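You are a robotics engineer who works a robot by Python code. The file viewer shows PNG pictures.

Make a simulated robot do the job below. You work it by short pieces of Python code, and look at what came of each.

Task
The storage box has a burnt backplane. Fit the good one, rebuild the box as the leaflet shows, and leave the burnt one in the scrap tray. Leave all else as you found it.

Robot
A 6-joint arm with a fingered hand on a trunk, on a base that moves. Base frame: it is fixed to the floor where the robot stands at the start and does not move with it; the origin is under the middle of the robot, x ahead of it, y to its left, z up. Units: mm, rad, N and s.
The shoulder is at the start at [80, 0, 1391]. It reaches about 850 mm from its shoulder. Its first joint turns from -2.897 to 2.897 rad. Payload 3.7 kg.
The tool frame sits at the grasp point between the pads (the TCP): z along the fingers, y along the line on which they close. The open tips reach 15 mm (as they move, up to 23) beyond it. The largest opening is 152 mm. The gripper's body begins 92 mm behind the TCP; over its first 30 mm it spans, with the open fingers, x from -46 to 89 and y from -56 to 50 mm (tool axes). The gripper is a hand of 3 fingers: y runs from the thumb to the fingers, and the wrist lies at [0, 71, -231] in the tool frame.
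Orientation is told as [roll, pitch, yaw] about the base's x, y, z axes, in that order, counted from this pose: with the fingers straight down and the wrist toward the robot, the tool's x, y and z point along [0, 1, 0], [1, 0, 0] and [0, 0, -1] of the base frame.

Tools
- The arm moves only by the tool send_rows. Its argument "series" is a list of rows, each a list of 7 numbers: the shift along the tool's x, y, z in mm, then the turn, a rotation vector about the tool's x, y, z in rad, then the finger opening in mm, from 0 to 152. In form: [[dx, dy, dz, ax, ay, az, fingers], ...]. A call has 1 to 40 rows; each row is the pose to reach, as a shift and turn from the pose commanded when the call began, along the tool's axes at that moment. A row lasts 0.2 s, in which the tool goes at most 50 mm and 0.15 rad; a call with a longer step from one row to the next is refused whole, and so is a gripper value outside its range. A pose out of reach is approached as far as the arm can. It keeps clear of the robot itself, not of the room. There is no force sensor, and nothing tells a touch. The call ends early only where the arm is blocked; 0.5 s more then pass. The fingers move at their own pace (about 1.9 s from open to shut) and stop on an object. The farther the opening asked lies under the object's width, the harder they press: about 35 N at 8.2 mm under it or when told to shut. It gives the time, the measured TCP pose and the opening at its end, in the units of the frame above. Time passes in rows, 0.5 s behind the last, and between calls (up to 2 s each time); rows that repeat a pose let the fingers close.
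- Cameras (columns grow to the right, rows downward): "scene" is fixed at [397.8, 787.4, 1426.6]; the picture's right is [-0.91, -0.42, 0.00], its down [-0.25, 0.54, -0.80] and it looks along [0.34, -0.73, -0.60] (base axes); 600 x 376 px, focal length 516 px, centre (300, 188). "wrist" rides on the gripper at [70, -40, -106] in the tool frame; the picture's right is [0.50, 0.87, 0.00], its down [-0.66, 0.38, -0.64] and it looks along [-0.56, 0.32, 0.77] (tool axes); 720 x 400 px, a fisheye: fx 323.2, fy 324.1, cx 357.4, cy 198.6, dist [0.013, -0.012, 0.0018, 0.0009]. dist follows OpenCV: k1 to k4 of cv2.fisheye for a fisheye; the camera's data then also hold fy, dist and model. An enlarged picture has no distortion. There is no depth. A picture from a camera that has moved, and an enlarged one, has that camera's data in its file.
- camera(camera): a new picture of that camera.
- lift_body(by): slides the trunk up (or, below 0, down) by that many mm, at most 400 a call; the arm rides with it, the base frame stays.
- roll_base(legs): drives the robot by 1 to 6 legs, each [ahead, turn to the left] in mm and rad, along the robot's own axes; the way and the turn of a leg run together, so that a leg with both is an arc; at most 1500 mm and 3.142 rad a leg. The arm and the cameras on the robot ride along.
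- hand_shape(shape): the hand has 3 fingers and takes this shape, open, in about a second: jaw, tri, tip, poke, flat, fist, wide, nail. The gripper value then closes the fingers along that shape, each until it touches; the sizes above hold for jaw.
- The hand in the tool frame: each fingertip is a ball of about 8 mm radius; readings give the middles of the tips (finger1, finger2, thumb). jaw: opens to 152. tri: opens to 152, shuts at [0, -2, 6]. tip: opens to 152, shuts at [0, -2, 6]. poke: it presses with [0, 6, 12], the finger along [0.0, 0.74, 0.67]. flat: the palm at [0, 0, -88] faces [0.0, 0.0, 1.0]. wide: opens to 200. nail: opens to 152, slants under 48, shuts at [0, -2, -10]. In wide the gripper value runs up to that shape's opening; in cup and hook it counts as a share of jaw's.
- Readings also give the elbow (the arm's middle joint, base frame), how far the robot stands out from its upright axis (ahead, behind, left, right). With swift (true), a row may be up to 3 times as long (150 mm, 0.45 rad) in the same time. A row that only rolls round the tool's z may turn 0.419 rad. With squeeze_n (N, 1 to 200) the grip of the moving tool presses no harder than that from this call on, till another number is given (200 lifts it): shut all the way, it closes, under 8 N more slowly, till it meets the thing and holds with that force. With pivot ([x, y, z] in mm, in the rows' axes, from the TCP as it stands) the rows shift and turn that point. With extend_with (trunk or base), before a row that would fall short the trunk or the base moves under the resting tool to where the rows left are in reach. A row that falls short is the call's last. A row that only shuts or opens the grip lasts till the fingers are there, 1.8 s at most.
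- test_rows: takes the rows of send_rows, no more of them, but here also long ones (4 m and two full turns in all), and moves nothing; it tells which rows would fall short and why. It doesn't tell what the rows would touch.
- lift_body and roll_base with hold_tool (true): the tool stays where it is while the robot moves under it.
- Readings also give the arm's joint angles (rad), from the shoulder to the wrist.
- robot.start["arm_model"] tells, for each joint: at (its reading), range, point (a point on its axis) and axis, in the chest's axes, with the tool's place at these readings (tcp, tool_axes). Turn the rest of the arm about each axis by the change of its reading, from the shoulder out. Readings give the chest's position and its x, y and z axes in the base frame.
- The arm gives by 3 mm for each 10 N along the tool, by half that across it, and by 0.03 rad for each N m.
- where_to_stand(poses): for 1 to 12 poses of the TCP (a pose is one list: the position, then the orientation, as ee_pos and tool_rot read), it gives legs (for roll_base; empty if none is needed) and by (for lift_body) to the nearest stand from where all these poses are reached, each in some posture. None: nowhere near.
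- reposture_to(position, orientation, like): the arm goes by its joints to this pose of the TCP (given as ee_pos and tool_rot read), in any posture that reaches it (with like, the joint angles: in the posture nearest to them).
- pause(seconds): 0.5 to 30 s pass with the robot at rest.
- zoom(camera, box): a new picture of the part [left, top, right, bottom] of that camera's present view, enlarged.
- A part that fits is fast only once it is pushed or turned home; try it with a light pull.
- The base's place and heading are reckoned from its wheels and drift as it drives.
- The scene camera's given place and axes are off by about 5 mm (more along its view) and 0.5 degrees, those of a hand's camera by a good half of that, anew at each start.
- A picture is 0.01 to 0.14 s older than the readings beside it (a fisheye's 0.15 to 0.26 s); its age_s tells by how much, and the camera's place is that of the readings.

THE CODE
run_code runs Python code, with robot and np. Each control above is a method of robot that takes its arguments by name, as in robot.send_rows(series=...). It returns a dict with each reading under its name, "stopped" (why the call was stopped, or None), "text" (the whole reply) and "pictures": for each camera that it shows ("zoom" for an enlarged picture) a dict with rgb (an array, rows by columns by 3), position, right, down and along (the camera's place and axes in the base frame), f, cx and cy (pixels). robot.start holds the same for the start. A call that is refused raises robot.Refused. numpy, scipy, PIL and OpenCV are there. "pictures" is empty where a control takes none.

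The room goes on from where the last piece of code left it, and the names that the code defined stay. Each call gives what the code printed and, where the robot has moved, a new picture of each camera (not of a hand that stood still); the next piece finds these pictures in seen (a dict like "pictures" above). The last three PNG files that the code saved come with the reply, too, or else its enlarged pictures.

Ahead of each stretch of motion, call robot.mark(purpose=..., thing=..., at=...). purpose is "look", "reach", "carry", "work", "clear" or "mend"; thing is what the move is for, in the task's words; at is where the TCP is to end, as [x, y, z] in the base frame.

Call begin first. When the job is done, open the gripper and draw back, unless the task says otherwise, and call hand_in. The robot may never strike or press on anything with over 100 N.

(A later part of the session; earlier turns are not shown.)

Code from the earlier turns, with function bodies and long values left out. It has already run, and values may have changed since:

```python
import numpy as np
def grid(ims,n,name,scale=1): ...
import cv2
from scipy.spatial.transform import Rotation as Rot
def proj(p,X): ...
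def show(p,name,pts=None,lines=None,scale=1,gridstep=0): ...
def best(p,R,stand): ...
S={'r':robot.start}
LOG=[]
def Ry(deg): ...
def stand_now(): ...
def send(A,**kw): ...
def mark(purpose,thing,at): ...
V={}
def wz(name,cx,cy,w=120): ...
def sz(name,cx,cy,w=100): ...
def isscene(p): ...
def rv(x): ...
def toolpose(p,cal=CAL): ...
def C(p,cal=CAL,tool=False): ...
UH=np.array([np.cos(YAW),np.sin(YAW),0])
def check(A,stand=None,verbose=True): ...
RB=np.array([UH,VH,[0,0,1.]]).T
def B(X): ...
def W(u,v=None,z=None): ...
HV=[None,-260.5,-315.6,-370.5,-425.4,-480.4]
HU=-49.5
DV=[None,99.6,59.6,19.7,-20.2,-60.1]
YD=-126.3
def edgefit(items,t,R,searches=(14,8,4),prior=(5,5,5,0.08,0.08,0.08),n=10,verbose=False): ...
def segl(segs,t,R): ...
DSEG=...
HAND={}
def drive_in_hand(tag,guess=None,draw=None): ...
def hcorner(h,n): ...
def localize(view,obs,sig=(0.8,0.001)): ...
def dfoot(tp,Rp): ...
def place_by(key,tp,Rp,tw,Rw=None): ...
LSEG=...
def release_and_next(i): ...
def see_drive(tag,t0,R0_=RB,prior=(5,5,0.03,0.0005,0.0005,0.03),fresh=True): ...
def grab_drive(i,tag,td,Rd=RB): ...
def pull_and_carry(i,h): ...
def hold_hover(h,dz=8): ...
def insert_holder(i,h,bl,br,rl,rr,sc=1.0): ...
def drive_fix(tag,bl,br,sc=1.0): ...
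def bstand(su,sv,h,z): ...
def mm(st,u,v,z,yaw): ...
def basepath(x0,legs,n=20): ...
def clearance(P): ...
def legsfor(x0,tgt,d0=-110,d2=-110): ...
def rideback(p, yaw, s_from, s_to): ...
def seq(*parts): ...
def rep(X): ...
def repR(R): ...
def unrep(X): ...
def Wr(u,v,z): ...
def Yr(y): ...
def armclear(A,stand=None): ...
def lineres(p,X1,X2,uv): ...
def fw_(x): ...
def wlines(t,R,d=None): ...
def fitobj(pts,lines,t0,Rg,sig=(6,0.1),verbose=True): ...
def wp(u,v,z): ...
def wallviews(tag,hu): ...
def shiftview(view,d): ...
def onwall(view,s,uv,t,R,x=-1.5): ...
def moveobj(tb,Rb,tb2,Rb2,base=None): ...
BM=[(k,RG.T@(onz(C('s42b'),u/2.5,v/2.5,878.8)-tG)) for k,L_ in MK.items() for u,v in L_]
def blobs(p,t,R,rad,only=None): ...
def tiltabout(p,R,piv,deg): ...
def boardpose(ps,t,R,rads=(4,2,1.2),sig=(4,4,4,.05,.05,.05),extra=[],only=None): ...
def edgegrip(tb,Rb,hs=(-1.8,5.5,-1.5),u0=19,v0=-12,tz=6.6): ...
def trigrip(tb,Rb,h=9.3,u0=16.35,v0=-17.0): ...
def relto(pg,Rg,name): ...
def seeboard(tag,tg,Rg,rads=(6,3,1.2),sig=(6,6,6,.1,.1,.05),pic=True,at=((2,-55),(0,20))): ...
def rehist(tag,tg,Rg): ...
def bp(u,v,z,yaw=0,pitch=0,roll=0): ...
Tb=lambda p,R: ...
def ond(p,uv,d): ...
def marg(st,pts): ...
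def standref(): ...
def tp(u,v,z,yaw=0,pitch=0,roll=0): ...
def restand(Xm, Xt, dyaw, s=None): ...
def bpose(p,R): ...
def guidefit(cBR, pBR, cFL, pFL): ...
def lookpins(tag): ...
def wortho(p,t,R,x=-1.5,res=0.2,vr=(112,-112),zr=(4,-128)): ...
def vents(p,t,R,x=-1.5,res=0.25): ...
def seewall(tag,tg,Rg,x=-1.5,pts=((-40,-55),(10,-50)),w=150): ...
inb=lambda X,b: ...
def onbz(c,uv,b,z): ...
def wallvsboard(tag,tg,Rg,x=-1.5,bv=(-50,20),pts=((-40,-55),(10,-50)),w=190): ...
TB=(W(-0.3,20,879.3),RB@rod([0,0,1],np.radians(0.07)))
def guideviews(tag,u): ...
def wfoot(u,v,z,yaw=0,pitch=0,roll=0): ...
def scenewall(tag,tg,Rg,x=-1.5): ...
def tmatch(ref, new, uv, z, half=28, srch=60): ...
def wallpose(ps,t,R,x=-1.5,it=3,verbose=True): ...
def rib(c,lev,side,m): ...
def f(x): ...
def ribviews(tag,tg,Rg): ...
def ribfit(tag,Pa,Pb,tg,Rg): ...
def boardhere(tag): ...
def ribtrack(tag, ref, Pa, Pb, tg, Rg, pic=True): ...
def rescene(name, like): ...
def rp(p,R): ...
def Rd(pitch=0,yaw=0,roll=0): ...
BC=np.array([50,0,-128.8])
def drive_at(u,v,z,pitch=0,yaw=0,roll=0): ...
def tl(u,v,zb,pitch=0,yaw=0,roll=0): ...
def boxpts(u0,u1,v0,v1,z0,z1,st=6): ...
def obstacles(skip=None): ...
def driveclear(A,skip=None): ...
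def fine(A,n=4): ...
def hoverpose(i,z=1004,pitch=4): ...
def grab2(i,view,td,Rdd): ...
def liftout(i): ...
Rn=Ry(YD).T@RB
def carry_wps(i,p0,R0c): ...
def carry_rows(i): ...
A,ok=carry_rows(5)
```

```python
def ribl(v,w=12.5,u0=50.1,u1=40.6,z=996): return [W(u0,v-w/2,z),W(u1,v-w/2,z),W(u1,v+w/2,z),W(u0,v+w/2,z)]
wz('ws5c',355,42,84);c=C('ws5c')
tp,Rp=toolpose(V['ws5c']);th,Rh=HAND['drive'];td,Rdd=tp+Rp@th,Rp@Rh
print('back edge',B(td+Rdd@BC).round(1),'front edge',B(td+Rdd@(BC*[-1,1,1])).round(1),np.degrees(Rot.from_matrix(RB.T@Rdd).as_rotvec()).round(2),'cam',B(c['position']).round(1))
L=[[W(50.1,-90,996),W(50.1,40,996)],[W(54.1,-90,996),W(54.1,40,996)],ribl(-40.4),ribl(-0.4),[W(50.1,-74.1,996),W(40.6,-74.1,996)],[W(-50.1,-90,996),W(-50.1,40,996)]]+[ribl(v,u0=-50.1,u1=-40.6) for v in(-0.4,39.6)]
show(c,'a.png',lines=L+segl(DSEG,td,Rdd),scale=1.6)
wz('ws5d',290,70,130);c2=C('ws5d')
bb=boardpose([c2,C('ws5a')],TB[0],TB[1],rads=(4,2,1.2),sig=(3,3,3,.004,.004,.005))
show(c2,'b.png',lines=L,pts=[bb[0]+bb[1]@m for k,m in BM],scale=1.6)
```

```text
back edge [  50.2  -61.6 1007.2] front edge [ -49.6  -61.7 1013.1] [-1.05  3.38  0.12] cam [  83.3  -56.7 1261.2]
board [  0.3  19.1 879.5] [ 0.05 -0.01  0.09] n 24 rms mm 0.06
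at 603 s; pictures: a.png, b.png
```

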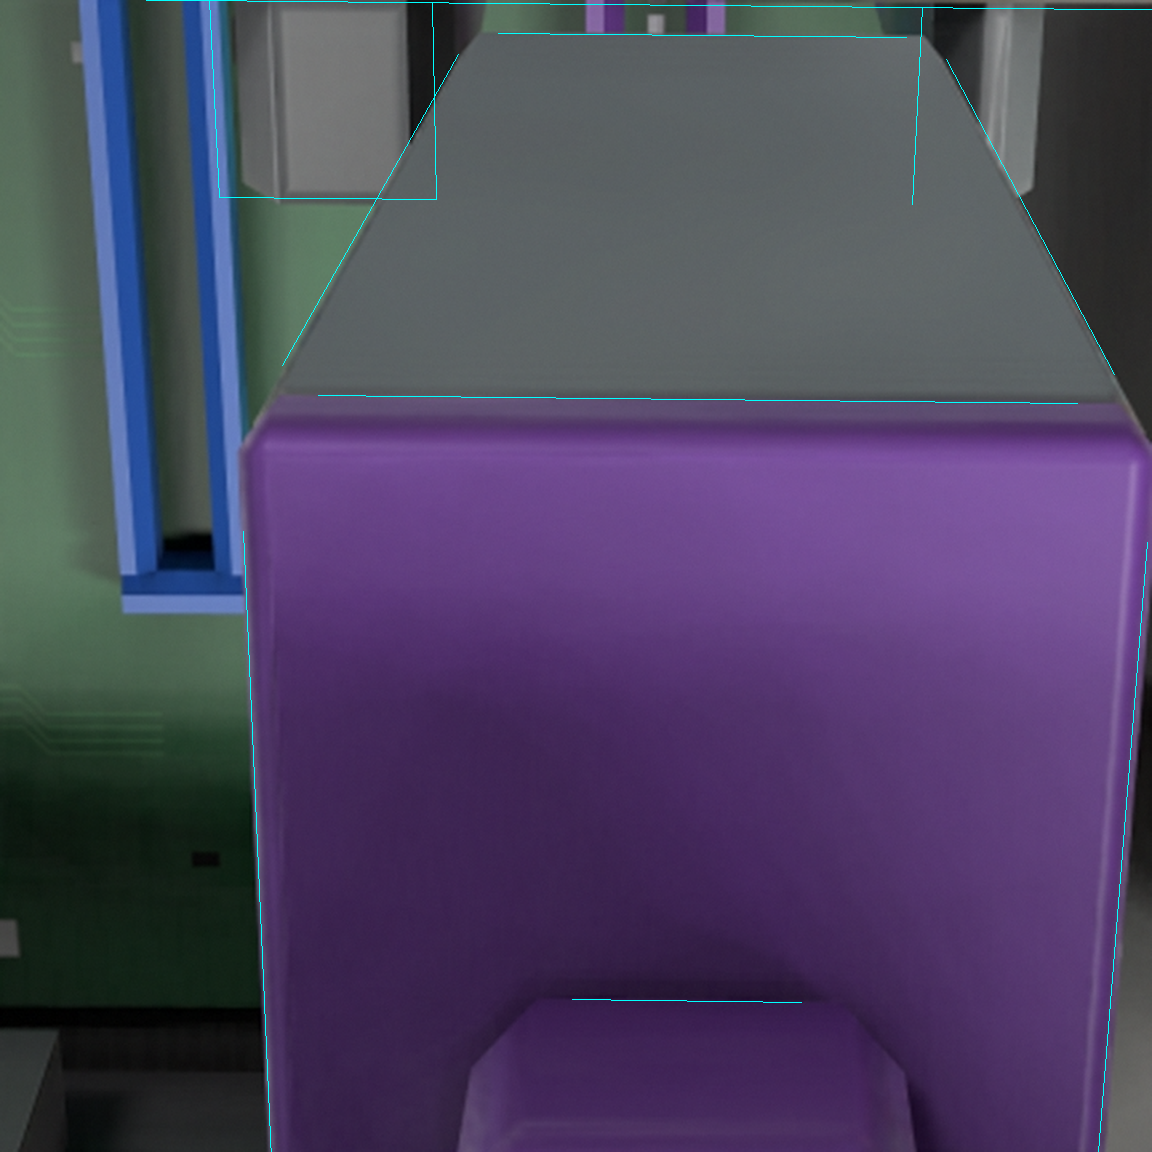

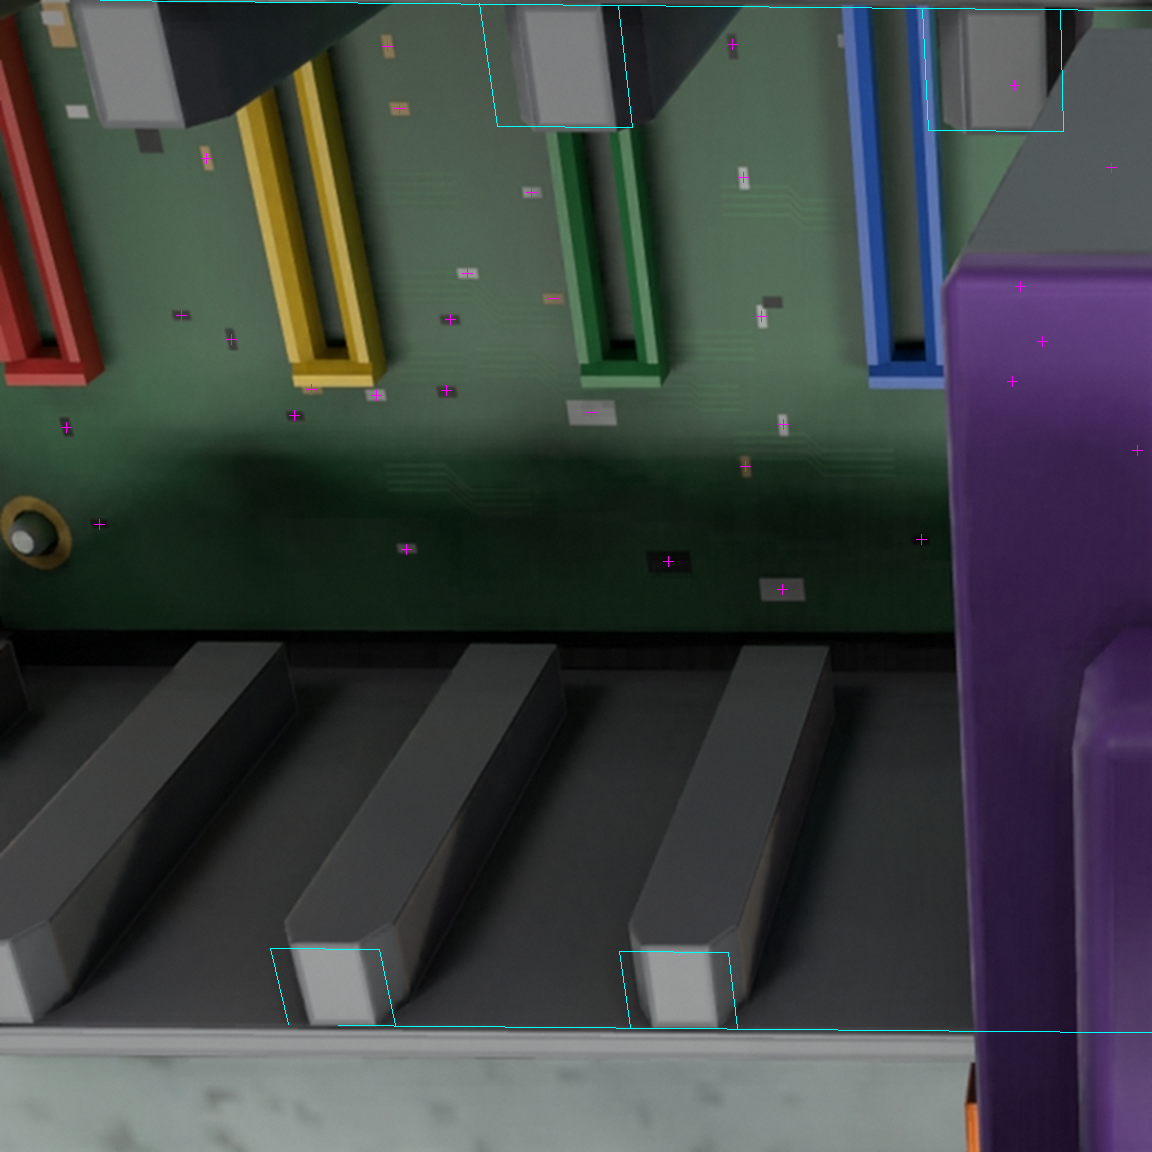

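```python
def dmeas(tag):
    drive_in_hand(tag)
    tp,Rp=toolpose(V[tag+'a']);th,Rh=HAND['drive'];td,Rdd=tp+Rp@th,Rp@Rh
    print('back edge',B(td+Rdd@BC).round(1),'front edge',B(td+Rdd@(BC*[-1,1,1])).round(1),'cap',B(td).round(1),np.degrees(Rot.from_matrix(RB.T@Rdd).as_rotvec()).round(2))
    return td,Rdd
def dpic(tag,td,Rdd,i):
    c=C(tag+'a');vv=DV[i]-0.3
    L=[[W(50.1,-90,996),W(50.1,120,996)],[W(-50.1,-90,996),W(-50.1,120,996)]]+[ribl(vv+s*20) for s in(-1,1)]
    grid([show(c,None,lines=L+segl(DSEG[:4],td,Rdd)),show(C(tag+'b'),None,lines=L)],2,'a.png',1.1)
D0=(td,Rdd,(S['cmd'][0].copy(),S['cmd'][1].copy()))
def dp(u,v,z,pitch,yaw=0.0,roll=0): return moveobj(D0[0],D0[1],*drive_at(u,v,z,pitch,yaw,roll),D0[2])
vs=-61.0
A=seq(('rows',[(*dp(48.2,vs,1003,4.5),8),(*dp(47.9,vs,998,5),8),(*dp(48.0,vs,994,5),8),(*dp(48.6,vs,992,5),8),(*dp(50.4,vs,991.7,5),8),(*dp(51.9,vs,991.5,5),8),(*dp(52.1,vs,991.3,5),8)]))
check(A);send(A)
td,Rdd=dmeas('wt5');dpic('wt5',td,Rdd,5)
sz('st5',182+200,108,80);show(V['st5'],'b.png',scale=1.5)
```

```text
rows 7 min margin 0.25 at 0 max joint step 0.02
t 604.9  pos [ 646.6  -20.8 1140.8] yaw -125.1 err [ 0.2 -0.   1.2] [0.1 0.1 0.3] gap 14.3 trunk 1473.8
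drive in hand [  9.13  -0.09 -16.69] tilt [-1.29  2.5  -0.26] (0.43, 107, 129)
back edge [ 52.1 -61.7 991.1] front edge [-47.5 -62.  999.9] cap [  13.6  -61.4 1123.8] [-0.21  5.05  0.23]
at 605 s; pictures: scene, wrist, a.png, b.png
```

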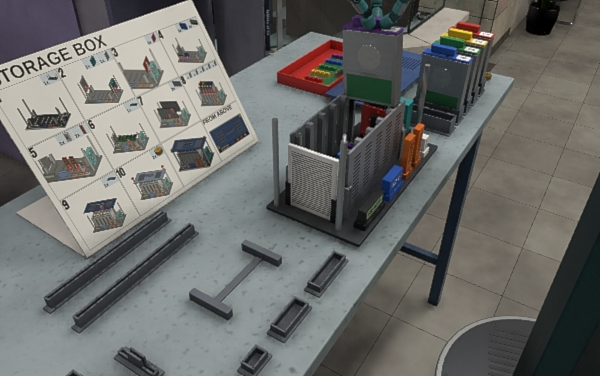

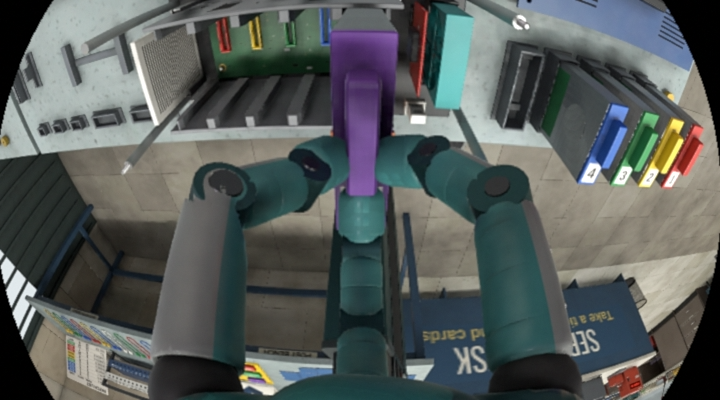

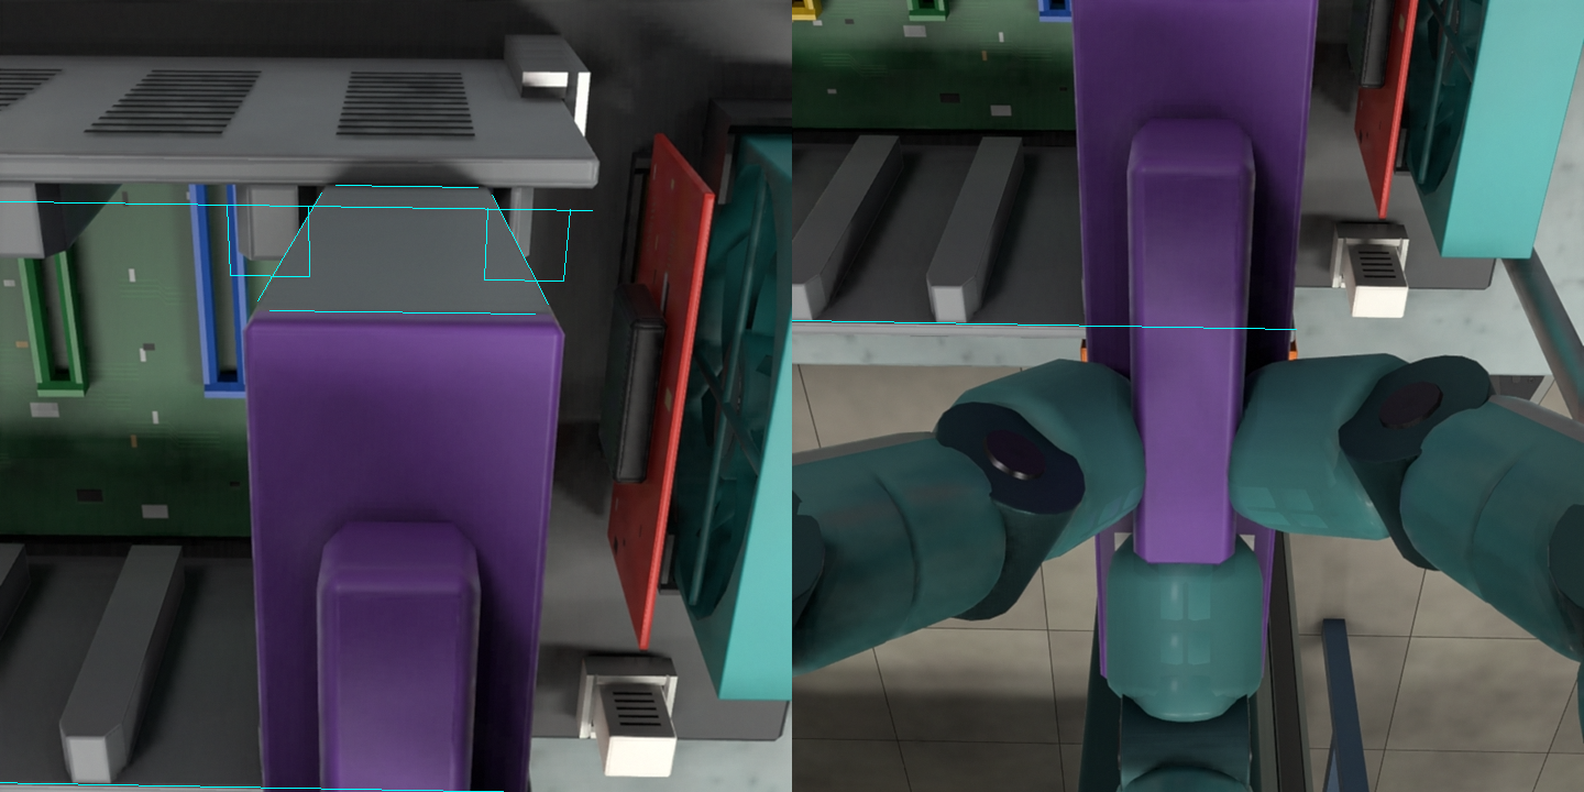

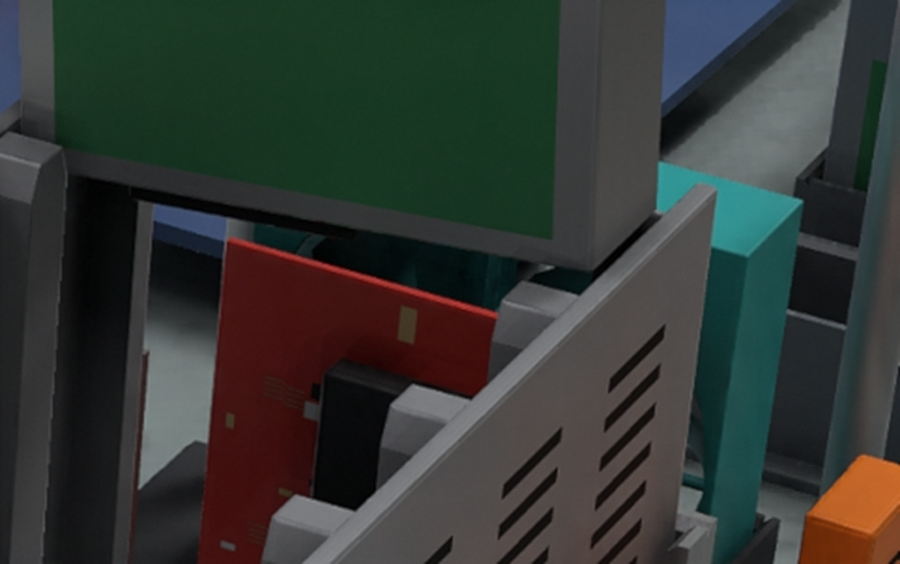

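```python
vs=-60.4
def slide_rows(vs,yaw=-0.1):
    return [(*dp(u,vs,z,pt,yaw),8) for u,z,pt in((52.0,988,5),(51.8,984,4.7),(51.4,979,4),(50.9,970,2.8),(50.4,957,1.5),(50.0,941,0.4),(49.7,924,0),(49.6,911,0),(49.6,905,0),(49.6,904.6,0))]
A=slide_rows(vs);check(A);send(A)
td,Rdd=dmeas('wu5');dpic('wu5',td,Rdd,5);print(S['r']['fingertips'])
```

```text
rows 10 min margin 0.30 at 0 max joint step 0.05
t 607.5  pos [ 630.2  -19.5 1048.8] yaw -125.3 err [-1.1 -0.9  0.5] [0.3 0.2 0.2] gap 14.4 trunk 1473.8
drive in hand [  9.23  -0.27 -16.65] tilt [-0.72  1.96 -0.25] (0.7, 92, 123)
back edge [ 49.5 -60.6 903.7] front edge [-50.5 -60.6 903.4] cap [  -1.   -61.7 1032.3] [ 0.49 -0.22  0.02]
[[11.7, 7.3, 5.6], [-10.9, 6.4, 5.3], [0.2, -13.0, 5.0]]
at 608 s; pictures: scene, wrist, a.png
```

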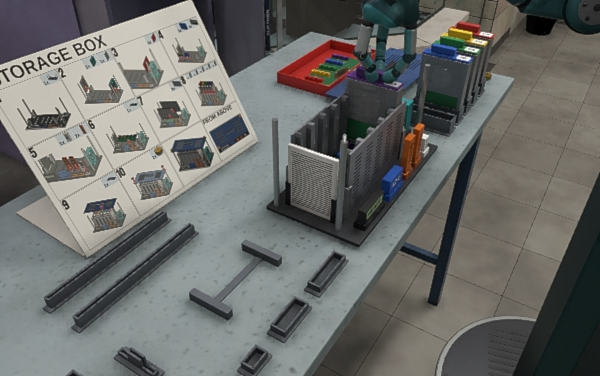

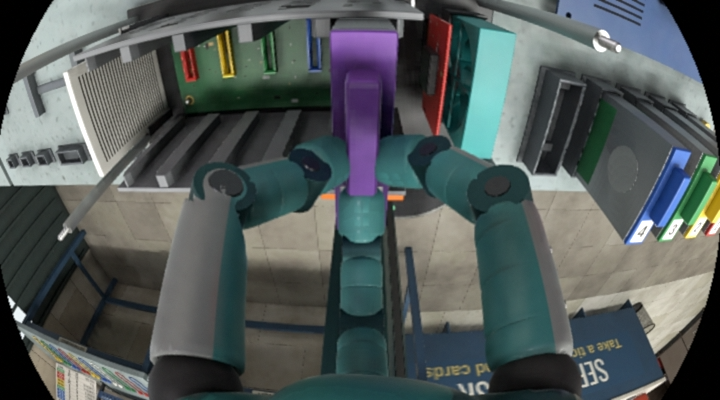

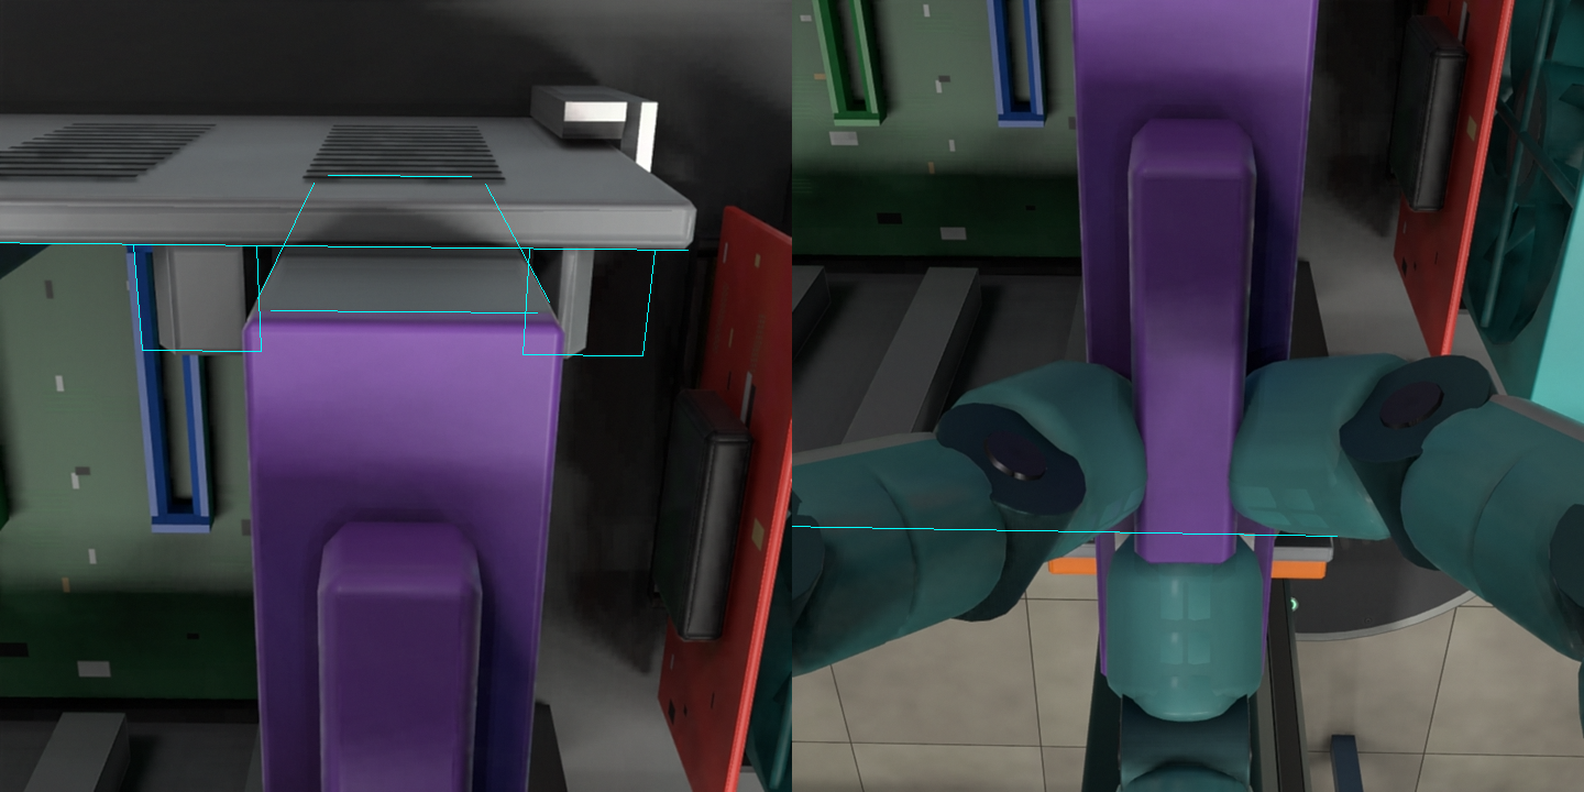

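```python
p0,R0c=S['cmd'][0].copy(),S['cmd'][1].copy();p0=p0+repR(RB)@[0.7,0.4,0]
mark('work','drive 5',p0-[0,0,18])
send([(p0-[0,0,d],R0c,8) for d in (3,6,9,12,14.5,16.5,18,18.3)])
td,Rdd=dmeas('wv5');dpic('wv5',td,Rdd,5);print(S['r']['fingertips'])
wz('wv5d',290,50,130)
bb=boardpose([C('wv5d'),C('wv5a'),C('wv5b')],TB[0],TB[1],rads=(4,2,1.2),sig=(3,3,3,.004,.004,.005));print('cap in board',inb(td,bb))
```

```text
t 609.6  pos [ 630.6  -18.  1033.7] yaw -125.4 err [-1.5  0.2  3.7] [ 0.1 -0.   0.1] gap 14.1 trunk 1473.3
drive in hand [  9.26  -0.38 -16.26] tilt [-0.52  2.28 -0.45] (0.46, 94, 121)
back edge [ 49.6 -59.3 889. ] front edge [-50.4 -58.9 888.8] cap [  -0.7  -60.6 1017.7] [ 0.64 -0.13 -0.22]
[[11.7, 7.3, 5.6], [-10.9, 6.4, 5.3], [0.2, -13.0, 5.0]]
board [ -0.7  18.9 879. ] [-0.03  0.03 -0.14] n 18 rms mm 0.06
cap in board [  0.11 -79.54 138.64]
at 610 s; pictures: scene, wrist, a.png
```

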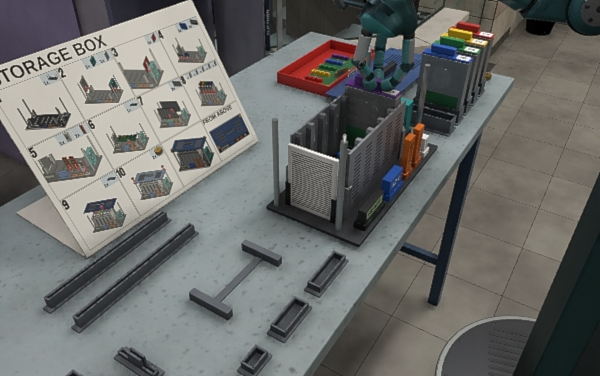

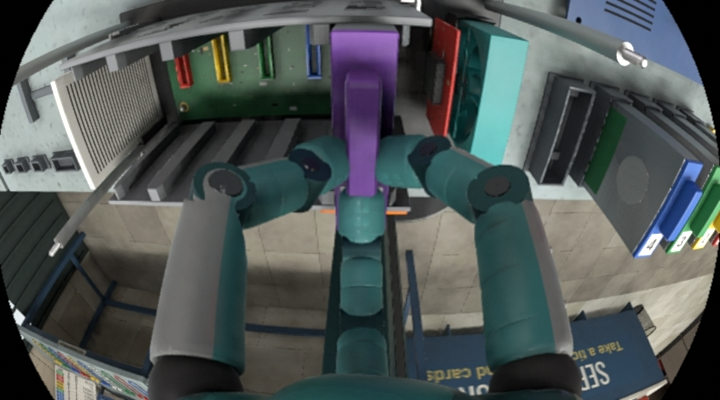

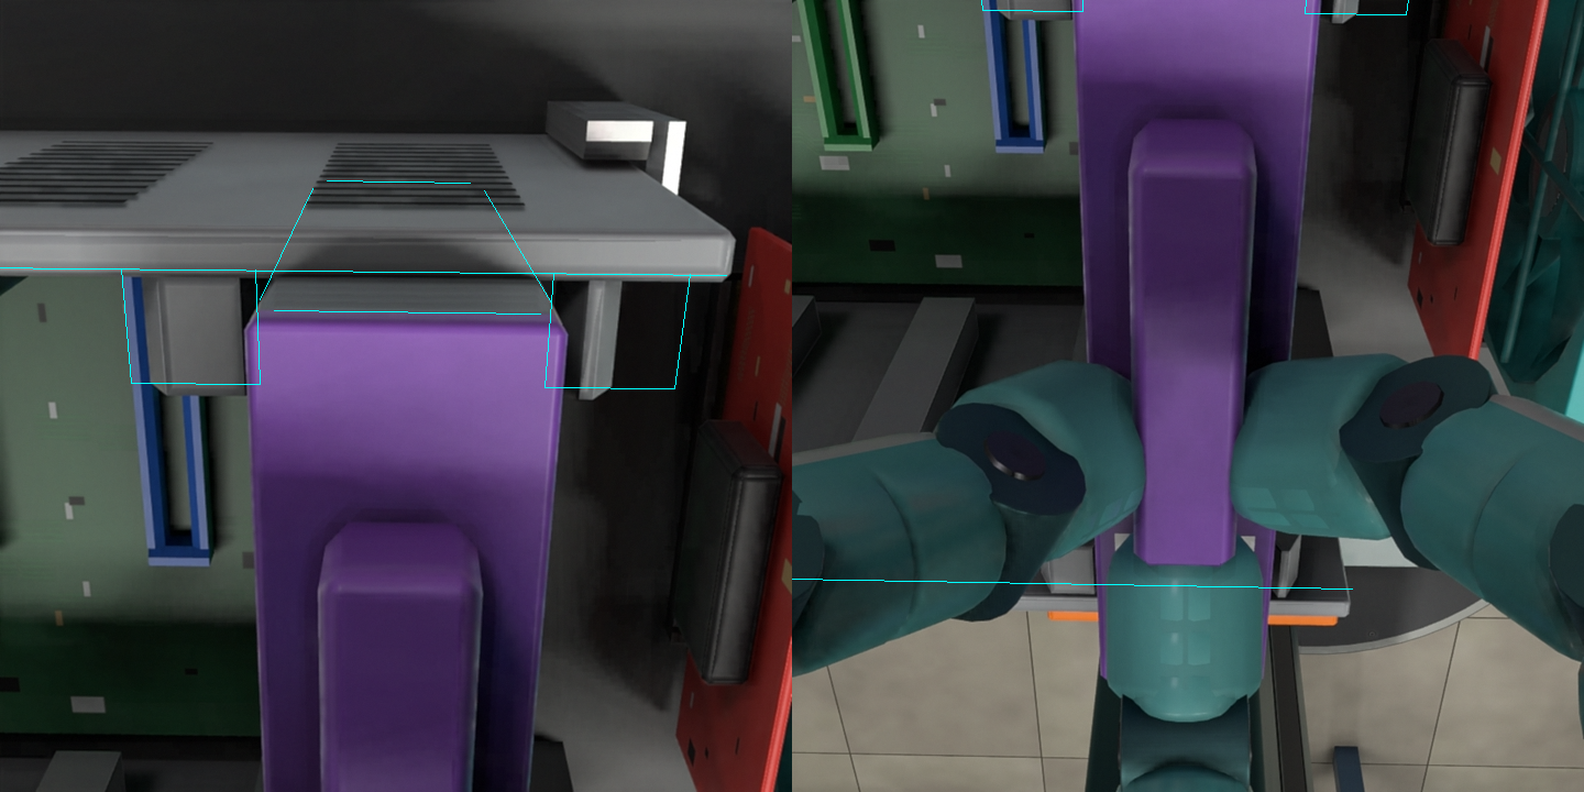

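```python
ks=[(k,V[k]['t'],round(V[k]['f'])) for k in V if isscene(V[k]) and 150<V[k]['t']<352]
print(ks)
X=W(-40,-60,1019.5);print(proj(C('s113'),X))
for k,t,f in ks:
    uv=proj(C(k),X);h,w=V[k]['rgb'].shape[:2]
    if 0<uv[0]<w and 0<uv[1]<h and f>1000: print(k,t,f,uv)
```

```text
[('tmp', 215.9, 3869), ('s19', 228.1, 3444), ('s19b', 228.1, 3099), ('s19s', 228.1, 7748), ('s20', 230.4, 3444), ('s21', 233.0, 1549), ('s21b', 233.0, 4427), ('s21L', 233.0, 3099), ('s21R', 233.0, 3444), ('s25', 246.0, 2583), ('s26', 254.8, 3099), ('s27', 257.1, 3869), ('s28', 259.0, 3869), ('s29', 260.5, 3869), ('s31', 273.1, 3869), ('s33', 278.9, 1822), ('s34', 284.1, 2583)]
[393.65  92.12]
s19 228.1 3444 [537.67 302.07]
s20 230.4 3444 [537.67 302.07]
s21 233.0 1549 [430.92 164.39]
s25 246.0 2583 [518.27 123.58]
s33 278.9 1822 [506.84 248.4 ]
s34 284.1 2583 [ 18.27 348.58]
at 610 s; pictures: none, as the robot has not moved
```

```python
from scipy.ndimage import map_coordinates
def shiftpx(ref,new,X,half=30,srch=25):
    a=rescene(ref,new).astype(np.float32);b=V[new]['rgb'].astype(np.float32);u,v=proj(C(new),X).round().astype(int)
    T=a[v-half:v+half,u-half:u+half];I=b[v-half-srch:v+half+srch,u-half-srch:u+half+srch]
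    m=cv2.matchTemplate(I,T,cv2.TM_CCOEFF_NORMED);j,i=np.unravel_index(m.argmax(),m.shape)
    sub=lambda l,c,r:0.5*(l-r)/(l-2*c+r)
    d=np.array([i-srch+sub(*m[j,i-1:i+2]),j-srch+sub(*m[j-1:j+2,i])])
    J=np.array([proj(C(new),X+e)-proj(C(new),X) for e in (UH,np.array([0,0,1.]))]).T
    return np.linalg.solve(J,d).round(2),round(float(m.max()),2)
sz('sv5',385,100,90)
grid([rescene('s33','sv5'),V['sv5']['rgb']],2,'a.png',1.3)
print('du,dz',shiftpx('s33','sv5',W(-42,-60,1017),half=28),shiftpx('s33','sv5',W(-53,-55,980)))
```

```text
du,dz (array([-0.26, -0.91]), 0.83) (array([-0.25, -0.14]), 0.97)
at 610 s; pictures: a.png
```

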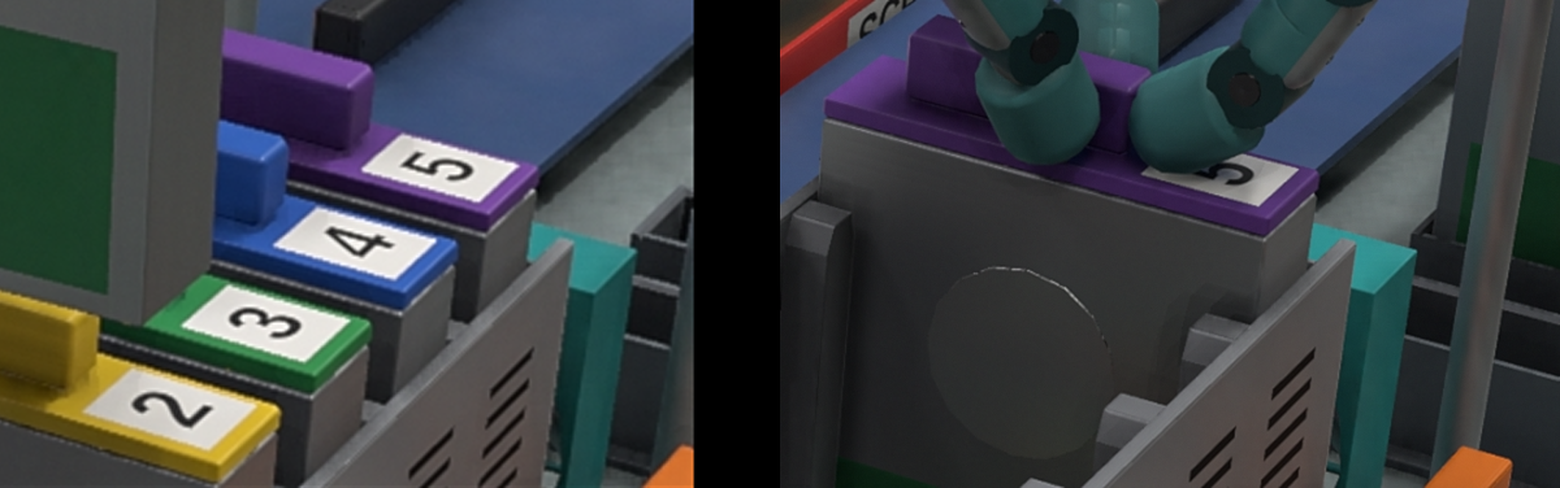

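```python
p0,R0c=S['cmd'][0].copy(),S['cmd'][1].copy()
send([(p0-[0,0,d],R0c,8) for d in (2,4,4.3)])
sz('sv5b',385,100,90)
print('du,dz',shiftpx('sv5','sv5b',W(-47,-55,1015),half=22),shiftpx('s33','sv5b',W(-47,-55,1015),half=22))
td,Rdd=dmeas('wv5b');print(S['r']['fingertips'])
```

```text
t 610.7  pos [ 630.8  -18.4 1033.7] yaw -125.4 err [-1.3 -0.2  8. ] [ 0.3 -0.2  0.1] gap 15.2 trunk 1473.7
du,dz (array([0.14, 0.82]), 1.0) (array([ 0.03, -0.06]), 0.94)
drive in hand [  9.35  -0.31 -15.75] tilt [-0.44  2.45 -0.38] (0.48, 94, 124)
back edge [ 49.8 -58.7 889.6] front edge [-50.2 -58.5 889.4] cap [  -0.5  -60.6 1018.3] [ 0.91 -0.12 -0.15]
[[11.2, 7.4, 2.8], [-10.3, 5.7, 4.2], [0.2, -13.0, 5.0]]
at 611 s; pictures: scene, wrist, 1072_zoom.png, 1073_zoom.png, 1074_zoom.png
```

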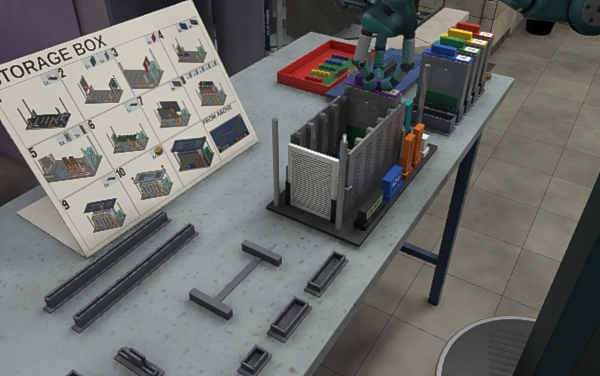

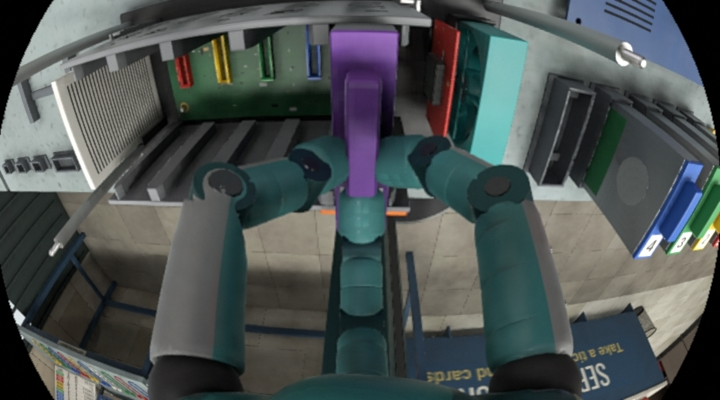

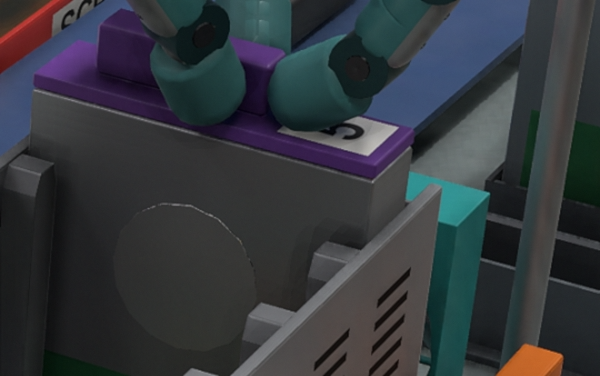

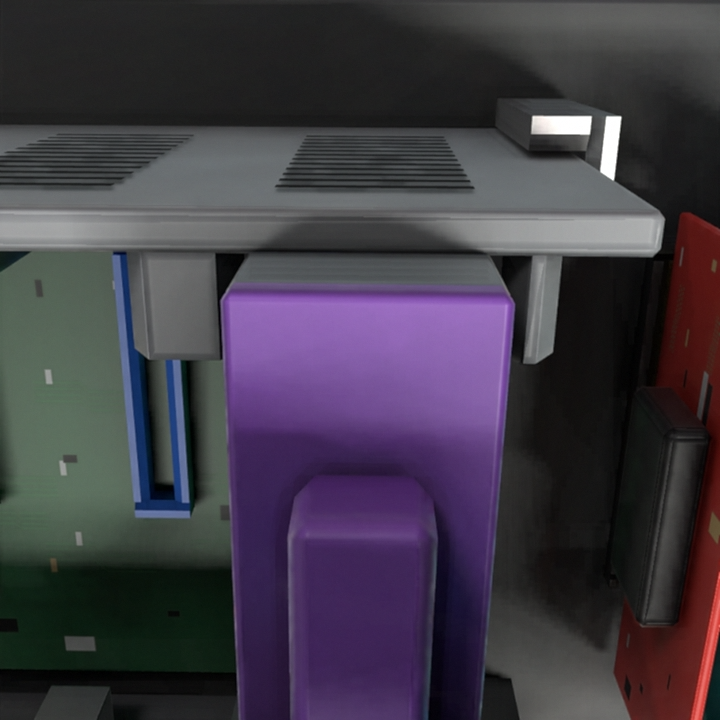

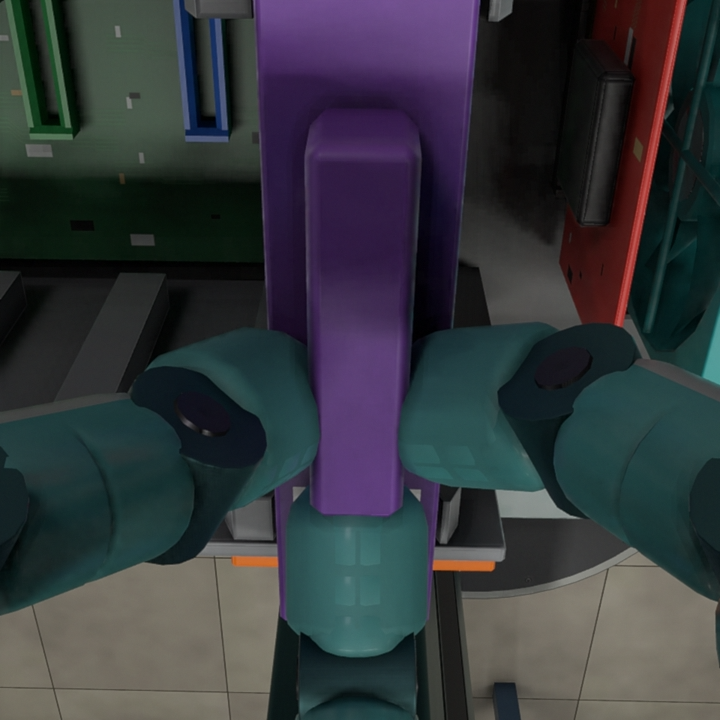

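```python
p0,R0c=S['cmd'][0].copy(),S['cmd'][1].copy()
send([(p0+[0,0,d],R0c,8) for d in (4,8,10,10.3)])
sz('sv5c',385,100,90)
print('du,dz',shiftpx('sv5b','sv5c',W(-47,-55,1015),half=22),shiftpx('s33','sv5c',W(-47,-55,1015),half=22));print(S['r']['fingertips'])
```

```text
t 612.0  pos [ 631.7  -18.9 1035.2] yaw -125.1 err [-0.4 -0.7 -0.8] [0.1 0.4 0.3] gap 14.8 trunk 1472.8
du,dz (array([0., 0.]), 1.0) (array([ 0.03, -0.05]), 0.94)
[[11.7, 7.4, 5.3], [-10.9, 6.2, 4.4], [0.2, -13.0, 5.0]]
at 612 s; pictures: scene, wrist, 1077_zoom.png
```

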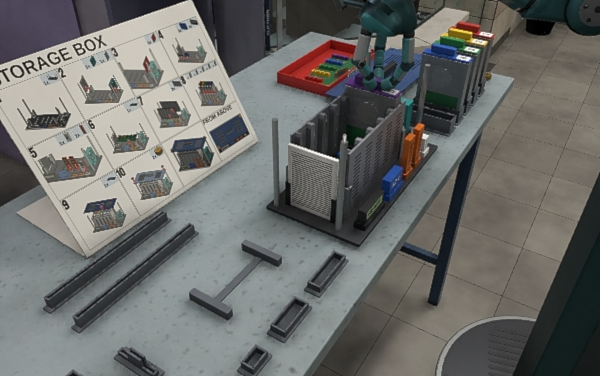

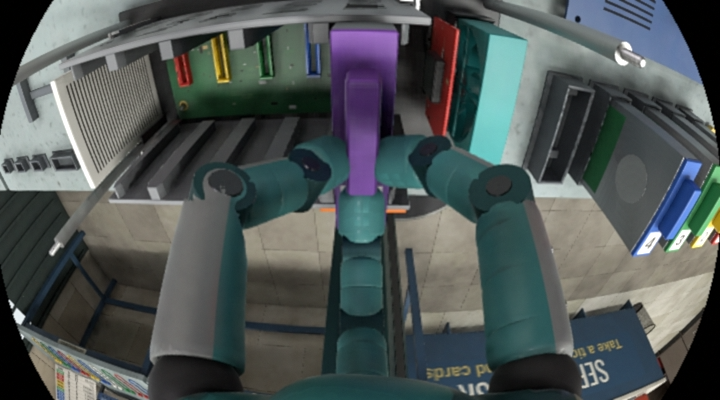

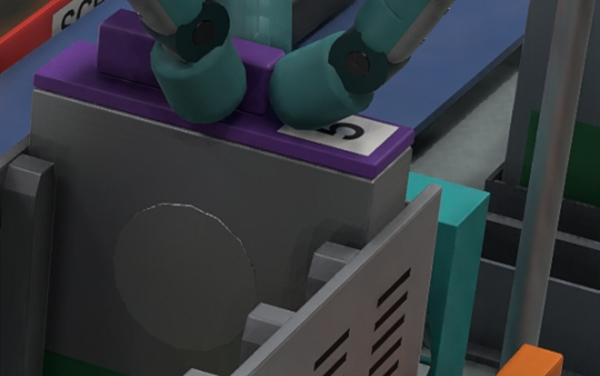

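```python
INBOX=[5];INHOLD={4:2,3:3,2:4,1:5}
st=stand_now();print(st)
for h in (2,3,4,5):
    print(h,[(z,[float(round(best(Wr(HU-6.3+du,HV[h],z),Yr(YD+dy),st)[1],2)) for du,dy in((0,0),(15,-3),(30,-6))]) for z in (1018,1048,1062,1085,1110)])
print(best(Wr(HU-6.3,HV[5],1060),Yr(YD),st))
```

```text
(154.0, -111.1, np.float64(-1.3898158855170004), 1472.8)
2 [(1018, [0.21, 0.26, 0.31]), (1048, [0.13, 0.18, 0.23]), (1062, [0.1, 0.14, 0.19]), (1085, [0.04, 0.09, 0.13]), (1110, [-0.02, 0.02, 0.07])]
3 [(1018, [0.16, 0.21, 0.26]), (1048, [0.08, 0.13, 0.18]), (1062, [0.05, 0.1, 0.15]), (1085, [-0.01, 0.04, 0.09]), (1110, [-0.07, -0.02, 0.04])]
4 [(1018, [0.11, 0.17, 0.23]), (1048, [0.04, 0.1, 0.15]), (1062, [0.01, 0.06, 0.12]), (1085, [-0.04, 0.01, 0.07]), (1110, [-0.1, -0.04, 0.01])]
5 [(1018, [0.09, 0.15, 0.21]), (1048, [0.02, 0.08, 0.14]), (1062, [-0.01, 0.05, 0.11]), (1085, [-0.06, -0.0, 0.06]), (1110, [-0.11, -0.05, 0.0])]
(array([-0.66,  0.53,  0.  ,  1.54,  0.79, -2.01,  1.83]), np.float64(-0.004809640066500087))
at 612 s; pictures: none, as the robot has not moved
```

```python
def to_next(i):
    h=6-i;p0,R0c=S['cmd'][0].copy(),S['cmd'][1].copy();b=B(unrep(p0))
    up=np.array([p0[0],p0[1],1061.])
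    mark('clear','drive %d'%(i+1),up)
    send(seq(('g',24)))
    P=Wr(HU-6.3,HV[h],1043)
    wps=[(up,R0c),(Wr(-3,b[1]-45,1074),Yr(YD-1)),(Wr(-5,-190,1072),Yr(YD-3)),(Wr(-32,HV[h]+35,1060),Yr(YD-3)),(P+[0,0,5],Yr(YD))]
    A=seq(('m',wps,dict(v=42,blend=0.5)),('m',[(P,)],dict(v=6)))
    assert check(A)
    mark('reach','drive %d'%i,P);send(A)
    t,R=see_drive('wq%d'%i,W(HU,HV[h],1004),prior=(5,5,1.0,0.0005,0.0005,0.03))
    print('tcp',B(toolpose(V['wq%d'%i])[0]))
    show(C('wq%d'%i),'a.png',lines=segl(LSEG,t,R));return t,R
t4,R4=to_next(4)
sz('sv5d',385,100,90);print(shiftpx('s33','sv5d',W(-36,-60,1018),half=36))
```

```text
t 613.9  pos [ 631.1  -18.5 1036.6] yaw -125.2 err [-1.  -0.3  0.6] [0.2 0.  0.2] gap 23.4 trunk 1473.5
rows 11 min margin 0.14 at 9 max joint step 0.09
t 616.4  pos [ 559.5 -267.8 1044. ] yaw -125.6 err [-1.4 -0.6  1. ] [ 0.3 -0.2 -0. ] gap 23.4 trunk 1473.5
drive top [ -50.98 -315.33 1003.55] [-0.   0.   0.1] (0.09, 62, 67)
tcp [ -57.34 -316.26 1043.62]
(array([ 0.1 , -0.13]), 0.97)
at 616 s; pictures: scene, wrist, a.png
```

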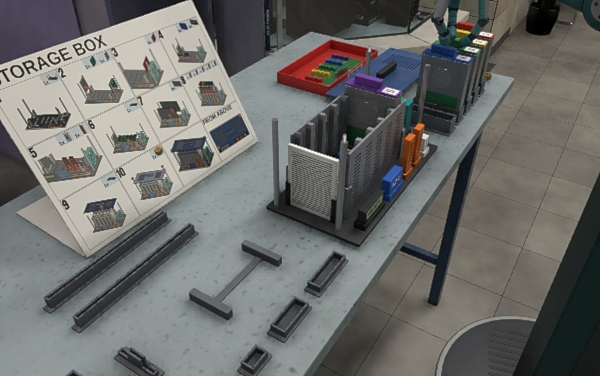

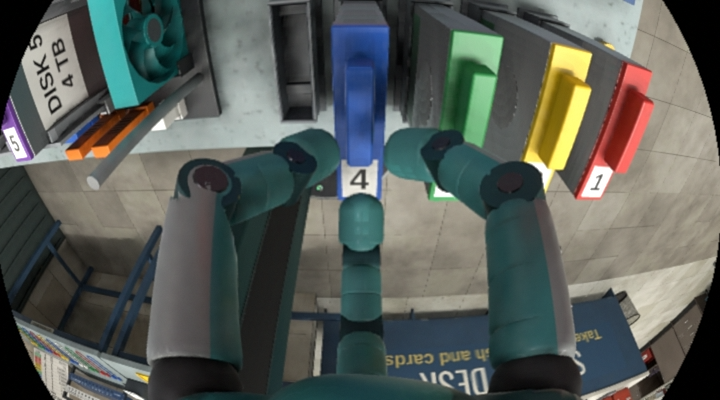

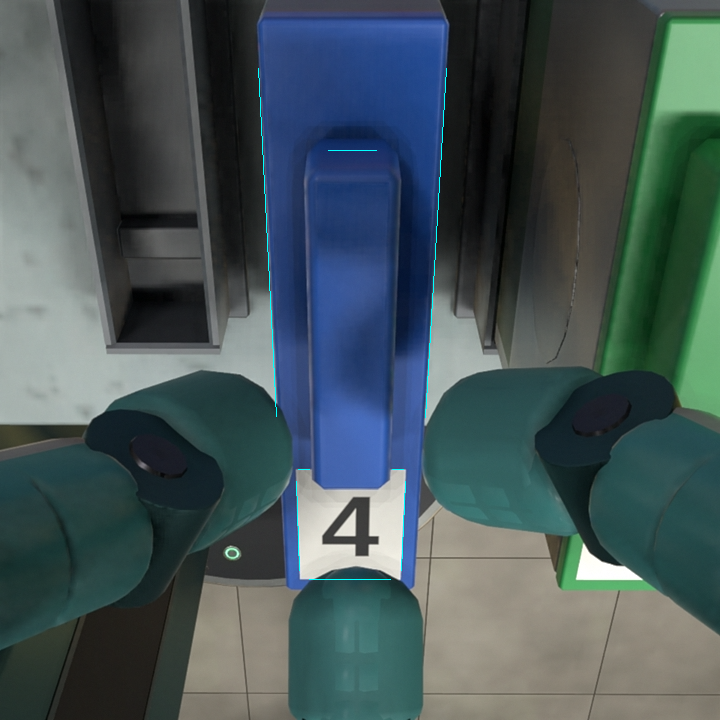

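```python
def liftout(i):
    p0=S['cmd'][0].copy()
    mark('carry','drive %d'%i,hoverpose(i)[0])
    A=seq(('m',[(p0+[0,0,10],)],dict(v=5)),('m',[(p0+[0,0,26],),(p0+[0,0,38]+repR(RB)@[4,0,0],)],dict(v=14,ease=False)))
    assert check(A);send(A)
    drive_in_hand('wr%d'%i,draw='a.png');print(S['r']['fingertips'])
grab2(4,'wq4',t4,R4)
liftout(4)
def carry_wps(i,p0,R0c):
    v0=B(unrep(p0))[1];wps=[]
    if v0<-400: wps+=[tl(-28,v0+14,926,2,-3,1)]
    else: wps+=[(p0+[0,0,14]+repR(RB)@[4,2,0],R0c)]
    if v0<-350: wps+=[tl(0,v0+95,965,2,-6,2)]
    wps+=[tl(14,-222,1050,3,-8,3),tl(14,-185,1074,3,-8,3),tl(12,-140,1074,3,-6,2)]
    wps+=[tl(0,DV[i]-30,1068,4,0,0),tl(-1,DV[i]+1,1054,4,0,0)]
    P,R=hoverpose(i,1005);wps+=[(P+[0,0,10],R)]
    return wps,(P,R)
A,ok=carry_rows(4)
```

```text
t 618.5  pos [ 560.5 -266.1 1019. ] yaw -125.4 err [-0.5  0.2  1. ] [-0.1 -0.1 -0. ] gap 16.0 trunk 1472.9
[[12.3, 7.2, 4.6], [-14.4, 7.4, 5.0], [-0.4, -13.4, 5.6]] at [ -56.3 -314.5 1019. ] wanted [ -57.3 -315.3 1018.5]
rows 7 min margin 0.12 at 6 max joint step 0.03
t 620.3  pos [ 564.6 -267.6 1057.2] yaw -125.4 err [-0.4 -0.9  1.2] [-0.1 -0.1 -0. ] gap 16.0 trunk 1473.5
drive in hand [  6.89  -0.17 -16.04] tilt [ 0.15  1.08 -0.16] (0.35, 114, 128)
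[[12.3, 7.2, 4.6], [-12.8, 7.4, 4.9], [-0.4, -13.4, 5.6]]
rows 18 min margin 0.03 at 6 max joint step 0.10
{'postBR': (12.5, 29), 'wf': (15.0, 68), 'wb': (2.2, 68), 'b5': (12.5, 50)}
at 620 s; pictures: scene, wrist, a.png
```

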